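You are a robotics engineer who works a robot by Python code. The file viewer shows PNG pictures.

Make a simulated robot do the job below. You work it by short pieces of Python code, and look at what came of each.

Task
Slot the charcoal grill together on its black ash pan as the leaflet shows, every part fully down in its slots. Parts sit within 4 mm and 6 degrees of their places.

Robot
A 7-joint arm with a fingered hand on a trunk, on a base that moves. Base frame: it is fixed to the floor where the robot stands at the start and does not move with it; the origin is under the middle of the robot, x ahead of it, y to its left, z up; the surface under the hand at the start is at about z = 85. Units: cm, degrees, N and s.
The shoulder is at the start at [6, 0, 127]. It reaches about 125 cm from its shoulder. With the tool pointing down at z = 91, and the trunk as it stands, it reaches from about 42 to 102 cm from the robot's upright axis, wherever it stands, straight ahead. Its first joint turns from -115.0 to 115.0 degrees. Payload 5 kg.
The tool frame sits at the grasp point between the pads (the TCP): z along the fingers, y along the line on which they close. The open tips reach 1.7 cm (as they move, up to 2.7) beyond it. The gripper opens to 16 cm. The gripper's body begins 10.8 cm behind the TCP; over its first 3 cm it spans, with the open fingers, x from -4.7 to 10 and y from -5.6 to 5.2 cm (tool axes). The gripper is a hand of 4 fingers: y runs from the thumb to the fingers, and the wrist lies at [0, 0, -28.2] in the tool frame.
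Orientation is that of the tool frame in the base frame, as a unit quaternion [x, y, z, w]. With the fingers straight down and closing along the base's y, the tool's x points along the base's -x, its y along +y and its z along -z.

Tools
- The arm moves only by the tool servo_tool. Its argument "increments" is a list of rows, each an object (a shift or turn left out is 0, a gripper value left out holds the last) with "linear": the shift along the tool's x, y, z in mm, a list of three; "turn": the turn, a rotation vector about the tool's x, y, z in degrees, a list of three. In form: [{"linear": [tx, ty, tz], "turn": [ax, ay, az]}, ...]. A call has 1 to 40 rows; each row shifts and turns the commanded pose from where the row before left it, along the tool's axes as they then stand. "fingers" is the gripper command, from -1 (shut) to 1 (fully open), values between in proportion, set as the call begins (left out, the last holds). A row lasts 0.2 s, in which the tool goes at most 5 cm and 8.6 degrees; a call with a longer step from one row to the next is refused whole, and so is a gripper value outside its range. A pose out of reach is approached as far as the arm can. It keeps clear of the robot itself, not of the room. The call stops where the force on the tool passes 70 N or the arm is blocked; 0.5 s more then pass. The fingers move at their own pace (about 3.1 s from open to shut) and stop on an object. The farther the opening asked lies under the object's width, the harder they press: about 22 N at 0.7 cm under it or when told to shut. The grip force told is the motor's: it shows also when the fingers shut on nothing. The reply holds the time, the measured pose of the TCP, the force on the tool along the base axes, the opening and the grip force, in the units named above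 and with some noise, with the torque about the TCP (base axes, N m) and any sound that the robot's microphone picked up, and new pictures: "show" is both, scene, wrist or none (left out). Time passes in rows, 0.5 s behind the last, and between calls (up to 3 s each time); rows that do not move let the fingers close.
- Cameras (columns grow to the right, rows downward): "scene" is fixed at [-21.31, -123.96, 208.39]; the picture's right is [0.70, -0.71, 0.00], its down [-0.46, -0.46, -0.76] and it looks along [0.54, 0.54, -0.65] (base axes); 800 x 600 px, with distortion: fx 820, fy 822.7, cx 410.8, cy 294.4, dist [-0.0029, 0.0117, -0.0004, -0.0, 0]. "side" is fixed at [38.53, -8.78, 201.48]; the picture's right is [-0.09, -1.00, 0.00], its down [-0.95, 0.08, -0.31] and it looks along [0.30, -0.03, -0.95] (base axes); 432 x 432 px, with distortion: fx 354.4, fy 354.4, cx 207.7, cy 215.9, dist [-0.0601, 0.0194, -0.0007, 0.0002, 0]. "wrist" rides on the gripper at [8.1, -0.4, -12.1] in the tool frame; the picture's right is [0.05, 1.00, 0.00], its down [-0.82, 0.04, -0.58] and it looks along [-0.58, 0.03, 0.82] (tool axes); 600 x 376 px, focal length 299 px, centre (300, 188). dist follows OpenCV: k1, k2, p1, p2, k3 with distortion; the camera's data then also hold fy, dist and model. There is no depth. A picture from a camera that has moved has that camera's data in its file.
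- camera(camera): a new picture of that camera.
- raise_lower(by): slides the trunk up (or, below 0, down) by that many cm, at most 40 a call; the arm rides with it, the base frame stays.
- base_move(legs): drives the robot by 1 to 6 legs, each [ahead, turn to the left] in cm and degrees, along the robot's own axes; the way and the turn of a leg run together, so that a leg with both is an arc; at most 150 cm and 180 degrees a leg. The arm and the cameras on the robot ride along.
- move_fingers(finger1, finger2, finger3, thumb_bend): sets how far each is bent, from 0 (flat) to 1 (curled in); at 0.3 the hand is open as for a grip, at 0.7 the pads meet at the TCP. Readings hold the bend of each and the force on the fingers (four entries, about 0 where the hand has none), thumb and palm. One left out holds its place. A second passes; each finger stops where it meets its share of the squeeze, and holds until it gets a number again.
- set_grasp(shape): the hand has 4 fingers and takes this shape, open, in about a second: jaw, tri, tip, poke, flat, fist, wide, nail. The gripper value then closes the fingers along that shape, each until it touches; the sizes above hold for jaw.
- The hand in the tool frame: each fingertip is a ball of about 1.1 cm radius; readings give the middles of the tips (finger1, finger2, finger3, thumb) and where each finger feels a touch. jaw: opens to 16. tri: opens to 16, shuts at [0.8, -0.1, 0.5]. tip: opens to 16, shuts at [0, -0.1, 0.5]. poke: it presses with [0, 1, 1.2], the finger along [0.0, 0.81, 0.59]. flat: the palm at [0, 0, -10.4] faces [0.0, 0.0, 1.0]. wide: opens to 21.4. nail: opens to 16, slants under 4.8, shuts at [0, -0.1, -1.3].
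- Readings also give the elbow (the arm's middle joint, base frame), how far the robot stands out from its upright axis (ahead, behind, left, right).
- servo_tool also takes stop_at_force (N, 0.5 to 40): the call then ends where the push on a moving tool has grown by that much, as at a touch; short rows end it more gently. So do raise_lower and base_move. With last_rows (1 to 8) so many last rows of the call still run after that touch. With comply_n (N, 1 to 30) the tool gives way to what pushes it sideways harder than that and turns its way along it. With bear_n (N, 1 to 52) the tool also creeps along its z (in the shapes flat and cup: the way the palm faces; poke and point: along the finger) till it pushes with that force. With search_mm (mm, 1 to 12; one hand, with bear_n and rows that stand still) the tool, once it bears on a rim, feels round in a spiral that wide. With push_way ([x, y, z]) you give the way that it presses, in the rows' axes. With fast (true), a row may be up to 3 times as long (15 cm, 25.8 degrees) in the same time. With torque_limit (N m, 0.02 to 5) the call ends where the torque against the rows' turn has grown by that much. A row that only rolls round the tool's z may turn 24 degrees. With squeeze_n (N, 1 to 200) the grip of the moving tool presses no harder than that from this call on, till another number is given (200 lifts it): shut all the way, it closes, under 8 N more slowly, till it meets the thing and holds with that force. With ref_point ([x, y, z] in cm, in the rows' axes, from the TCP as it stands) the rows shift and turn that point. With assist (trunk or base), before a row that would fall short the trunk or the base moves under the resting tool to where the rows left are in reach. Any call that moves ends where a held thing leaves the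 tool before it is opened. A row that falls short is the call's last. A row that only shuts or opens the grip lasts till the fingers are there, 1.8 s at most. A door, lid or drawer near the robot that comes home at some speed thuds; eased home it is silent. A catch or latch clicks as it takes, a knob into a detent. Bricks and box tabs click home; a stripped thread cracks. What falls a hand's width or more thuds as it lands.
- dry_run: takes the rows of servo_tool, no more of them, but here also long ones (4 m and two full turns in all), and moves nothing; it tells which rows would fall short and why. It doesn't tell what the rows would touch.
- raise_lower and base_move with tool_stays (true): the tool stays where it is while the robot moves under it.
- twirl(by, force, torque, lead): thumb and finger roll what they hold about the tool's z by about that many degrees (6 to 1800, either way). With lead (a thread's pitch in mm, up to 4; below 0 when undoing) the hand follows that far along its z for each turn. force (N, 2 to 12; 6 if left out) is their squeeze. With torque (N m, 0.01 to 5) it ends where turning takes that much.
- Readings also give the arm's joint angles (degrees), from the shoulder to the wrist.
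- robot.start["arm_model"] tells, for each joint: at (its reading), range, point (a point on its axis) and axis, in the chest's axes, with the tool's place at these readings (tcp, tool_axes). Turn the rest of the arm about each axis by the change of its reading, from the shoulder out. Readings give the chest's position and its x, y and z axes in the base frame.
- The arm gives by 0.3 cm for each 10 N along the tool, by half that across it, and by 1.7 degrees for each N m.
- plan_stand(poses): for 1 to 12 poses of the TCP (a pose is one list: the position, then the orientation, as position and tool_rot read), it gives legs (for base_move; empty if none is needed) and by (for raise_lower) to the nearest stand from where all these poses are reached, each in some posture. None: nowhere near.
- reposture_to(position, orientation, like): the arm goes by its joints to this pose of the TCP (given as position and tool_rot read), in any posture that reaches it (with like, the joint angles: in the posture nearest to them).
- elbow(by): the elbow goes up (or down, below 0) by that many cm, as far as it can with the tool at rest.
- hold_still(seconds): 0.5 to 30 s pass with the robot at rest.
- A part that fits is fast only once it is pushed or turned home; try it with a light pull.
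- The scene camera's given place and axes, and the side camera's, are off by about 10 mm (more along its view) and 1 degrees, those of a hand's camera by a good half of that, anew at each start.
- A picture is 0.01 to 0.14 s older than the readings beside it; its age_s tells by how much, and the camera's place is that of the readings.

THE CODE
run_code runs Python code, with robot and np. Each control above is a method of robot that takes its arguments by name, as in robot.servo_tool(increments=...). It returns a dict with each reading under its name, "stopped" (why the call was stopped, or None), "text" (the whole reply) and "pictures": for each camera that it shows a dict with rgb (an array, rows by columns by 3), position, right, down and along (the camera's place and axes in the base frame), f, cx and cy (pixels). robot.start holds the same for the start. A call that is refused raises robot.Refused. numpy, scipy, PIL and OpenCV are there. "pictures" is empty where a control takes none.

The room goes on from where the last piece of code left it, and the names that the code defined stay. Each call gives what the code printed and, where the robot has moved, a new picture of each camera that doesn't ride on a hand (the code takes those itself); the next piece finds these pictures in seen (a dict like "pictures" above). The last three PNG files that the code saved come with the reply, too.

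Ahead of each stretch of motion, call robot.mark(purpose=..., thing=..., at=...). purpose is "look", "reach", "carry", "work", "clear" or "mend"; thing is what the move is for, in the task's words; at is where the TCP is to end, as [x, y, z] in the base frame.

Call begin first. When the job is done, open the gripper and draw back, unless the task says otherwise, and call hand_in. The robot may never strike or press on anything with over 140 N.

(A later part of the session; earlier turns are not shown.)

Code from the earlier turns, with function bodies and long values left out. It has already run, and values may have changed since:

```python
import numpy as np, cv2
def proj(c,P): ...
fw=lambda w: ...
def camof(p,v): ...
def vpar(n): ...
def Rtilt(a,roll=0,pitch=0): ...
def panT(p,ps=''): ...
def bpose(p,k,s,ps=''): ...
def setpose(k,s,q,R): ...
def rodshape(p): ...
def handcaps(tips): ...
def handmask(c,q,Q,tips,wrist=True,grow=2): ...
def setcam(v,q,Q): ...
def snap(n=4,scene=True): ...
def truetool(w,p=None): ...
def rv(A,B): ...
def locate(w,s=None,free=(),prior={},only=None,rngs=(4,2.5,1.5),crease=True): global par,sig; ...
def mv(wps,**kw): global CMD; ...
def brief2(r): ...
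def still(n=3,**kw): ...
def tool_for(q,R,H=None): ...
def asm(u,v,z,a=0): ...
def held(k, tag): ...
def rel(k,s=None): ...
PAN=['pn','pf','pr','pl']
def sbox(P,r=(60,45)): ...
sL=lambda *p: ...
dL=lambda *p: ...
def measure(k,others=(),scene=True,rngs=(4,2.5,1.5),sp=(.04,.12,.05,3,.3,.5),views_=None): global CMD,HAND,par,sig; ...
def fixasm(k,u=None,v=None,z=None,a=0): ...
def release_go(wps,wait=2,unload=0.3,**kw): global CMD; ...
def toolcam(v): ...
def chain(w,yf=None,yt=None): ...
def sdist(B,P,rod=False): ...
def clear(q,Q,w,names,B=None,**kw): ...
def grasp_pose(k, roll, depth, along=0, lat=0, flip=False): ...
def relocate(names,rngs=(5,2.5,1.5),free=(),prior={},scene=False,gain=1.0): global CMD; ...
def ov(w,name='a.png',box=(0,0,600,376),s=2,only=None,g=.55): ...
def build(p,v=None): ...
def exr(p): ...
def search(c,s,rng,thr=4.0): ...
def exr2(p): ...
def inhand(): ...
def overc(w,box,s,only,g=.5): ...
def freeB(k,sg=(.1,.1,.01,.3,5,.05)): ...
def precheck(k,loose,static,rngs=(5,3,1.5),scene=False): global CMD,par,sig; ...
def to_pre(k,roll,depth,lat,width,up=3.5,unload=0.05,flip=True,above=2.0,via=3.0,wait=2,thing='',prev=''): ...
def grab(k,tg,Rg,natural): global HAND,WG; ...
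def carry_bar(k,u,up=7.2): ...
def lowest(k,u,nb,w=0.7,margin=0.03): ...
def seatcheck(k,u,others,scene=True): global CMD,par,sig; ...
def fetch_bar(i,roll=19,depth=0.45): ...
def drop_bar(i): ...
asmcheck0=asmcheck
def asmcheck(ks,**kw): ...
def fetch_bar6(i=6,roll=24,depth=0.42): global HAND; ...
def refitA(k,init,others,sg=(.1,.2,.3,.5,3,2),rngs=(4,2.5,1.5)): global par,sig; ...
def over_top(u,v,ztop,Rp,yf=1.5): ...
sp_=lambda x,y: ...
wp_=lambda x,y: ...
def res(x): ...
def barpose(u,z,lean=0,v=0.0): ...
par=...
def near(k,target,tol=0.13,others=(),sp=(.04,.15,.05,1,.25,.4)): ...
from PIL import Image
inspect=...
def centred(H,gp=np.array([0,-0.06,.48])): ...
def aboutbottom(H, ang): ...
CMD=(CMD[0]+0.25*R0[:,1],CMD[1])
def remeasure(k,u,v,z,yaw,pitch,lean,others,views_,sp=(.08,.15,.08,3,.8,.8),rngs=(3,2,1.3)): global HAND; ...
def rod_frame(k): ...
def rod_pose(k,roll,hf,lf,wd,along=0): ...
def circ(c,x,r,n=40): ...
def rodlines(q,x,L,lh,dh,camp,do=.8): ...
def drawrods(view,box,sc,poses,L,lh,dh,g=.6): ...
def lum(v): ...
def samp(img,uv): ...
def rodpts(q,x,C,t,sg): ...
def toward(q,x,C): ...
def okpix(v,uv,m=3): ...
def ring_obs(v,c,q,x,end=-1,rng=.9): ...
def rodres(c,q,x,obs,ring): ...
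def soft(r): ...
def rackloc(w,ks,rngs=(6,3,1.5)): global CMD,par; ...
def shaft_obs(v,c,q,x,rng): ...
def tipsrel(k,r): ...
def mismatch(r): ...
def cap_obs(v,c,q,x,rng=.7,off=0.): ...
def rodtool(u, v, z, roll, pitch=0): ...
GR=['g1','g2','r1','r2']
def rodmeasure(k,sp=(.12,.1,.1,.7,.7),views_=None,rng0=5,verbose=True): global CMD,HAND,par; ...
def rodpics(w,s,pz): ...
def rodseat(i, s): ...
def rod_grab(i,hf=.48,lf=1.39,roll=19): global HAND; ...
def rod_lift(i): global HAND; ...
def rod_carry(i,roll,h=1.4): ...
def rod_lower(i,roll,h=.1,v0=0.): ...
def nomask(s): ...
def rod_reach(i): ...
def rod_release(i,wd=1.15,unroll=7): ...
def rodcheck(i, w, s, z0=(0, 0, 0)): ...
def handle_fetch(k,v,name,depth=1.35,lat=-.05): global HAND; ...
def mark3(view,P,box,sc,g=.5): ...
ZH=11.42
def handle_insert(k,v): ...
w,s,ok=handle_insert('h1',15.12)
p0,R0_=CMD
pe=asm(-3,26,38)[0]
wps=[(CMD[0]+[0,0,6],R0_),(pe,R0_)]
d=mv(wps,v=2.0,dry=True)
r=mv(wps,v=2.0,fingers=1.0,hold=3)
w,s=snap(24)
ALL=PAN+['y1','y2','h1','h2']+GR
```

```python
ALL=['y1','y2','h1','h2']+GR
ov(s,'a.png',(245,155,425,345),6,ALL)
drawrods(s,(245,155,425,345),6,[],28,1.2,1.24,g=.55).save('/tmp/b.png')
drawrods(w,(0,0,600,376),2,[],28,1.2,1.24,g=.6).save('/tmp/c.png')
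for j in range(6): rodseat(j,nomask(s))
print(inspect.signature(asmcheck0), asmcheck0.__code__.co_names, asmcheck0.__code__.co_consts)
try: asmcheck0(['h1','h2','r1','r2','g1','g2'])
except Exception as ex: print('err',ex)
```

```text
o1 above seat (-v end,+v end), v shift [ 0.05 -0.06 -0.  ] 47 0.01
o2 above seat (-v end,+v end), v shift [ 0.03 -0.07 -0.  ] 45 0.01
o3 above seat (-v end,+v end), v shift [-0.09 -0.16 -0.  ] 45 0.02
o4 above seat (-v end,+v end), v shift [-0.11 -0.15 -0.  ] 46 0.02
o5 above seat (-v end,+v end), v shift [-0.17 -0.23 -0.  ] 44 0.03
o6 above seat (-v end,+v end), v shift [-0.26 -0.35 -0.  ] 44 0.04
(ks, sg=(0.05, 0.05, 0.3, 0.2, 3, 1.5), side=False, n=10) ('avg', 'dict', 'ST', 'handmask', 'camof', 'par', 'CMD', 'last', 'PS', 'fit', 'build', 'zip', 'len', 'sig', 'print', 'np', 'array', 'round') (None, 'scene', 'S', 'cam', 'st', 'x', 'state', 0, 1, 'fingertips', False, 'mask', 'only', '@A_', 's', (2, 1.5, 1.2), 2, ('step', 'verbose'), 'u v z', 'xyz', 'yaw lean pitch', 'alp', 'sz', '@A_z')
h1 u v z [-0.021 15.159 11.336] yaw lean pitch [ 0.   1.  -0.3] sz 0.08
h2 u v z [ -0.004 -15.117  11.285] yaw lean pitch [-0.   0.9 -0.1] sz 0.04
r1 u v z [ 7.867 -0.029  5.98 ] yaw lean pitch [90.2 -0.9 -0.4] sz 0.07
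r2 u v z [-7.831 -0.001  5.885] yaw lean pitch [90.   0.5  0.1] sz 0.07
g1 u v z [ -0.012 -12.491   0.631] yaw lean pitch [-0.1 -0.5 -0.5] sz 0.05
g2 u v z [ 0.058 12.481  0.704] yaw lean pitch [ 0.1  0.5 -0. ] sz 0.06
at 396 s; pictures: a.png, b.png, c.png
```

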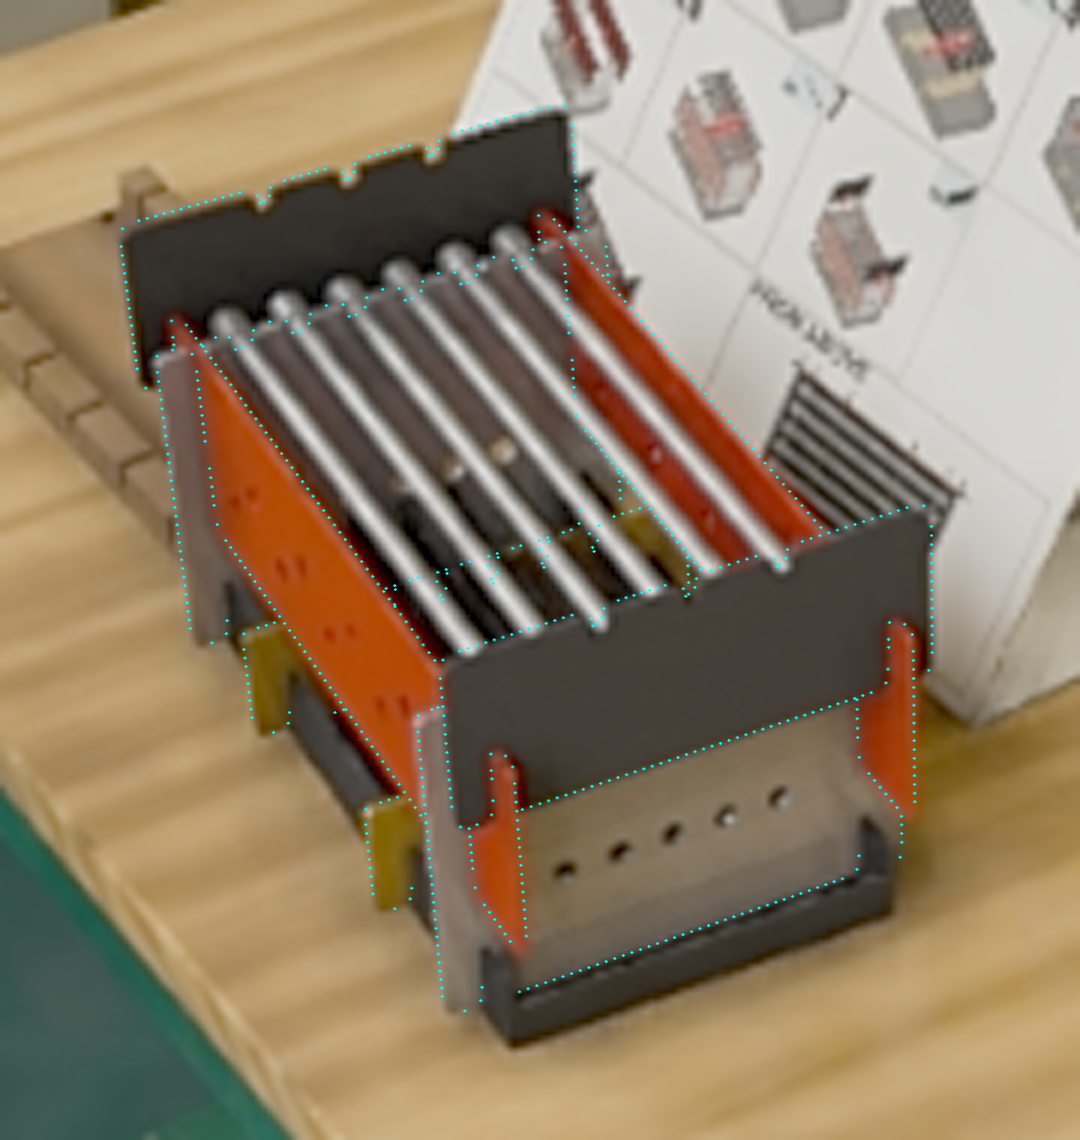

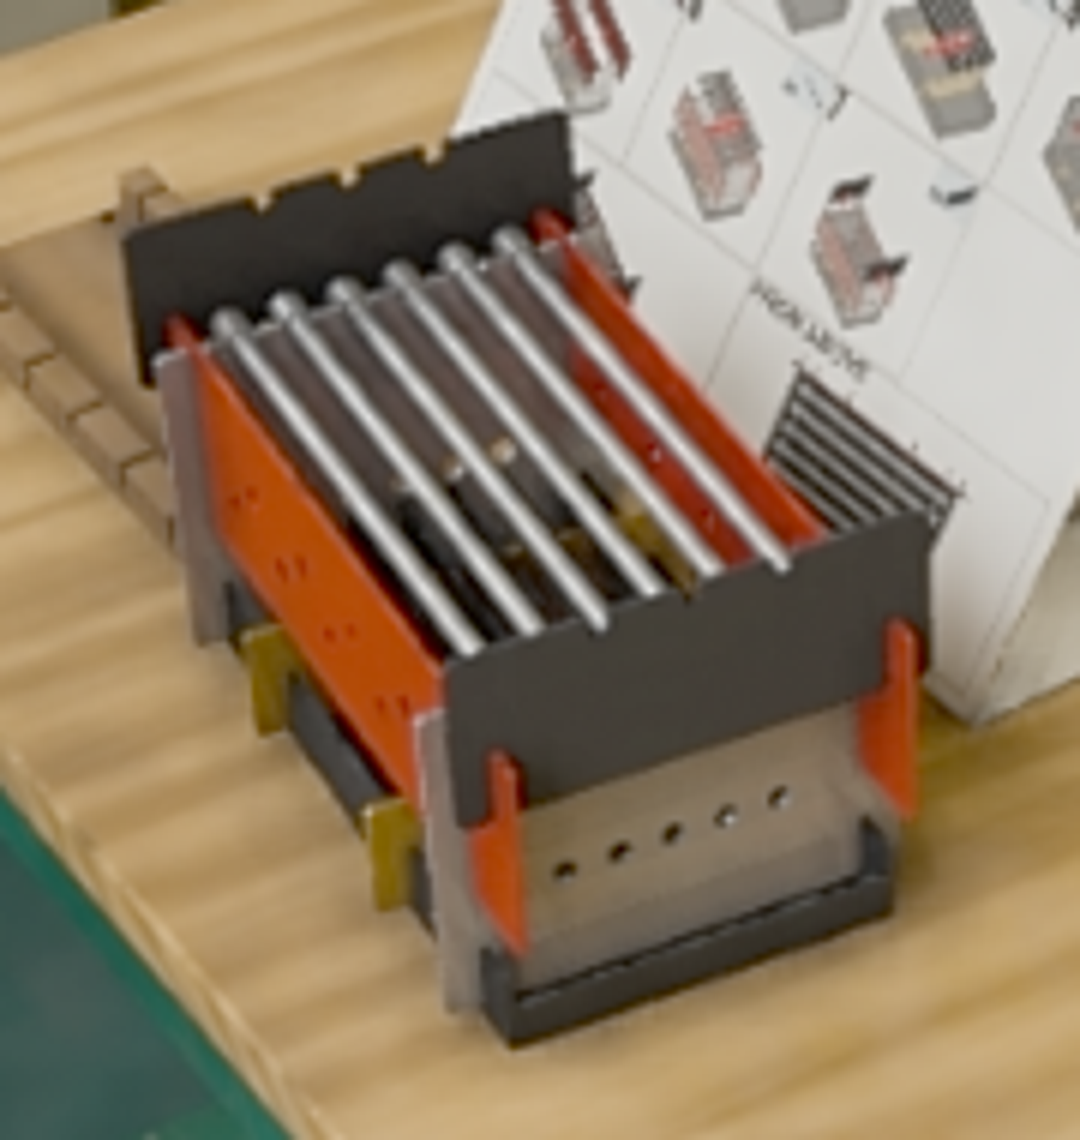

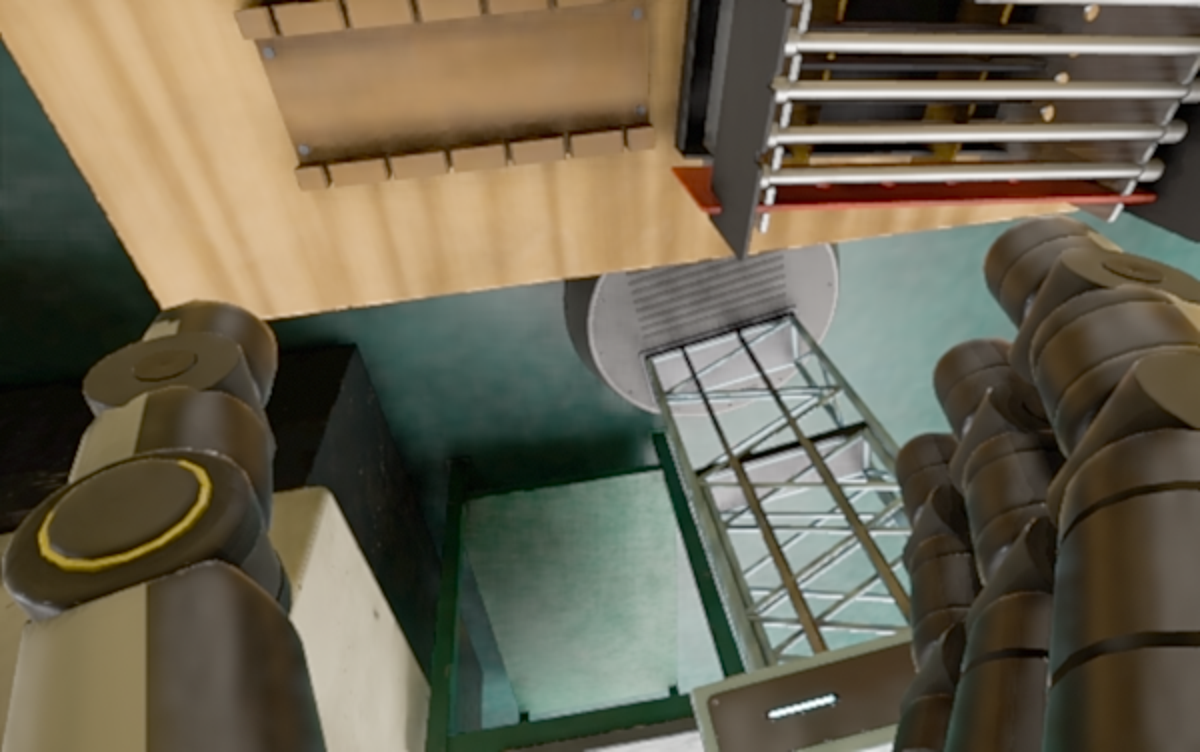

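```python
import cv2
best=[]
Fq=np.array([par['Fx'],par['Fy'],par['Fz']]); 
for nm in ['W0','W1','W2','W3','W4','W5','W6','W7']:
    V=globals()[nm]; c=camof(par,V); a=np.radians(par['Fa']); x=np.array([np.cos(a),np.sin(a),0]); n=np.array([np.sin(a),-np.cos(a),0]); l=np.radians(par['Fl']); up=n*np.sin(l)+np.array([0,0,np.cos(l)])
    G=np.array([Fq+x*i+up*j for i in np.linspace(-21,21,9) for j in np.linspace(0,30,7)]); ok=okpix(V,proj(c,G))&((G-np.array(c['position']))@np.array(c['along'])>3)
    best.append((ok.mean(),nm))
print(best)
V=globals()[max(best)[1]]; c=camof(par,V)
I,J=np.meshgrid(np.linspace(22,-22,1320),np.linspace(31,-1,960)); P=Fq+I[...,None]*x+J[...,None]*up
uv=proj(c,P.reshape(-1,3)).reshape(960,1320,2).astype('float32')
Image.fromarray(np.clip(cv2.remap(V['f32'].astype('float32'),uv[...,0],uv[...,1],cv2.INTER_CUBIC),0,255).astype('uint8')).save('/tmp/a.png')
```

```text
[(np.float64(0.5238095238095238), 'W0'), (np.float64(0.5555555555555556), 'W1'), (np.float64(0.3333333333333333), 'W2'), (np.float64(0.15873015873015872), 'W3'), (np.float64(0.09523809523809523), 'W4'), (np.float64(0.12698412698412698), 'W5'), (np.float64(0.0), 'W6'), (np.float64(0.07936507936507936), 'W7')]
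at 396 s; pictures: a.png
```

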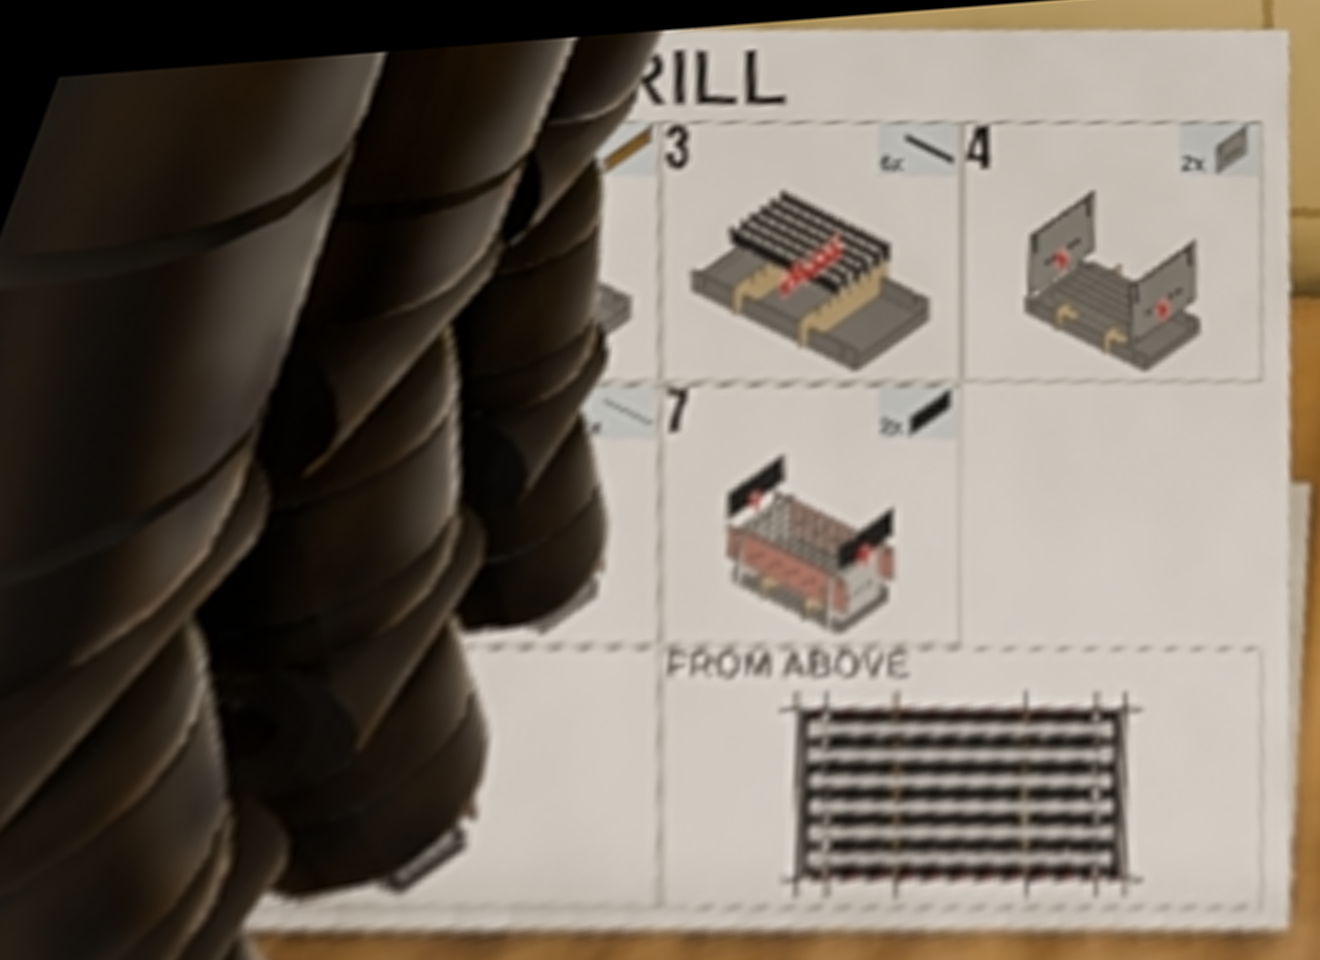

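Request:
hand_in()

```text
Handed in.
```

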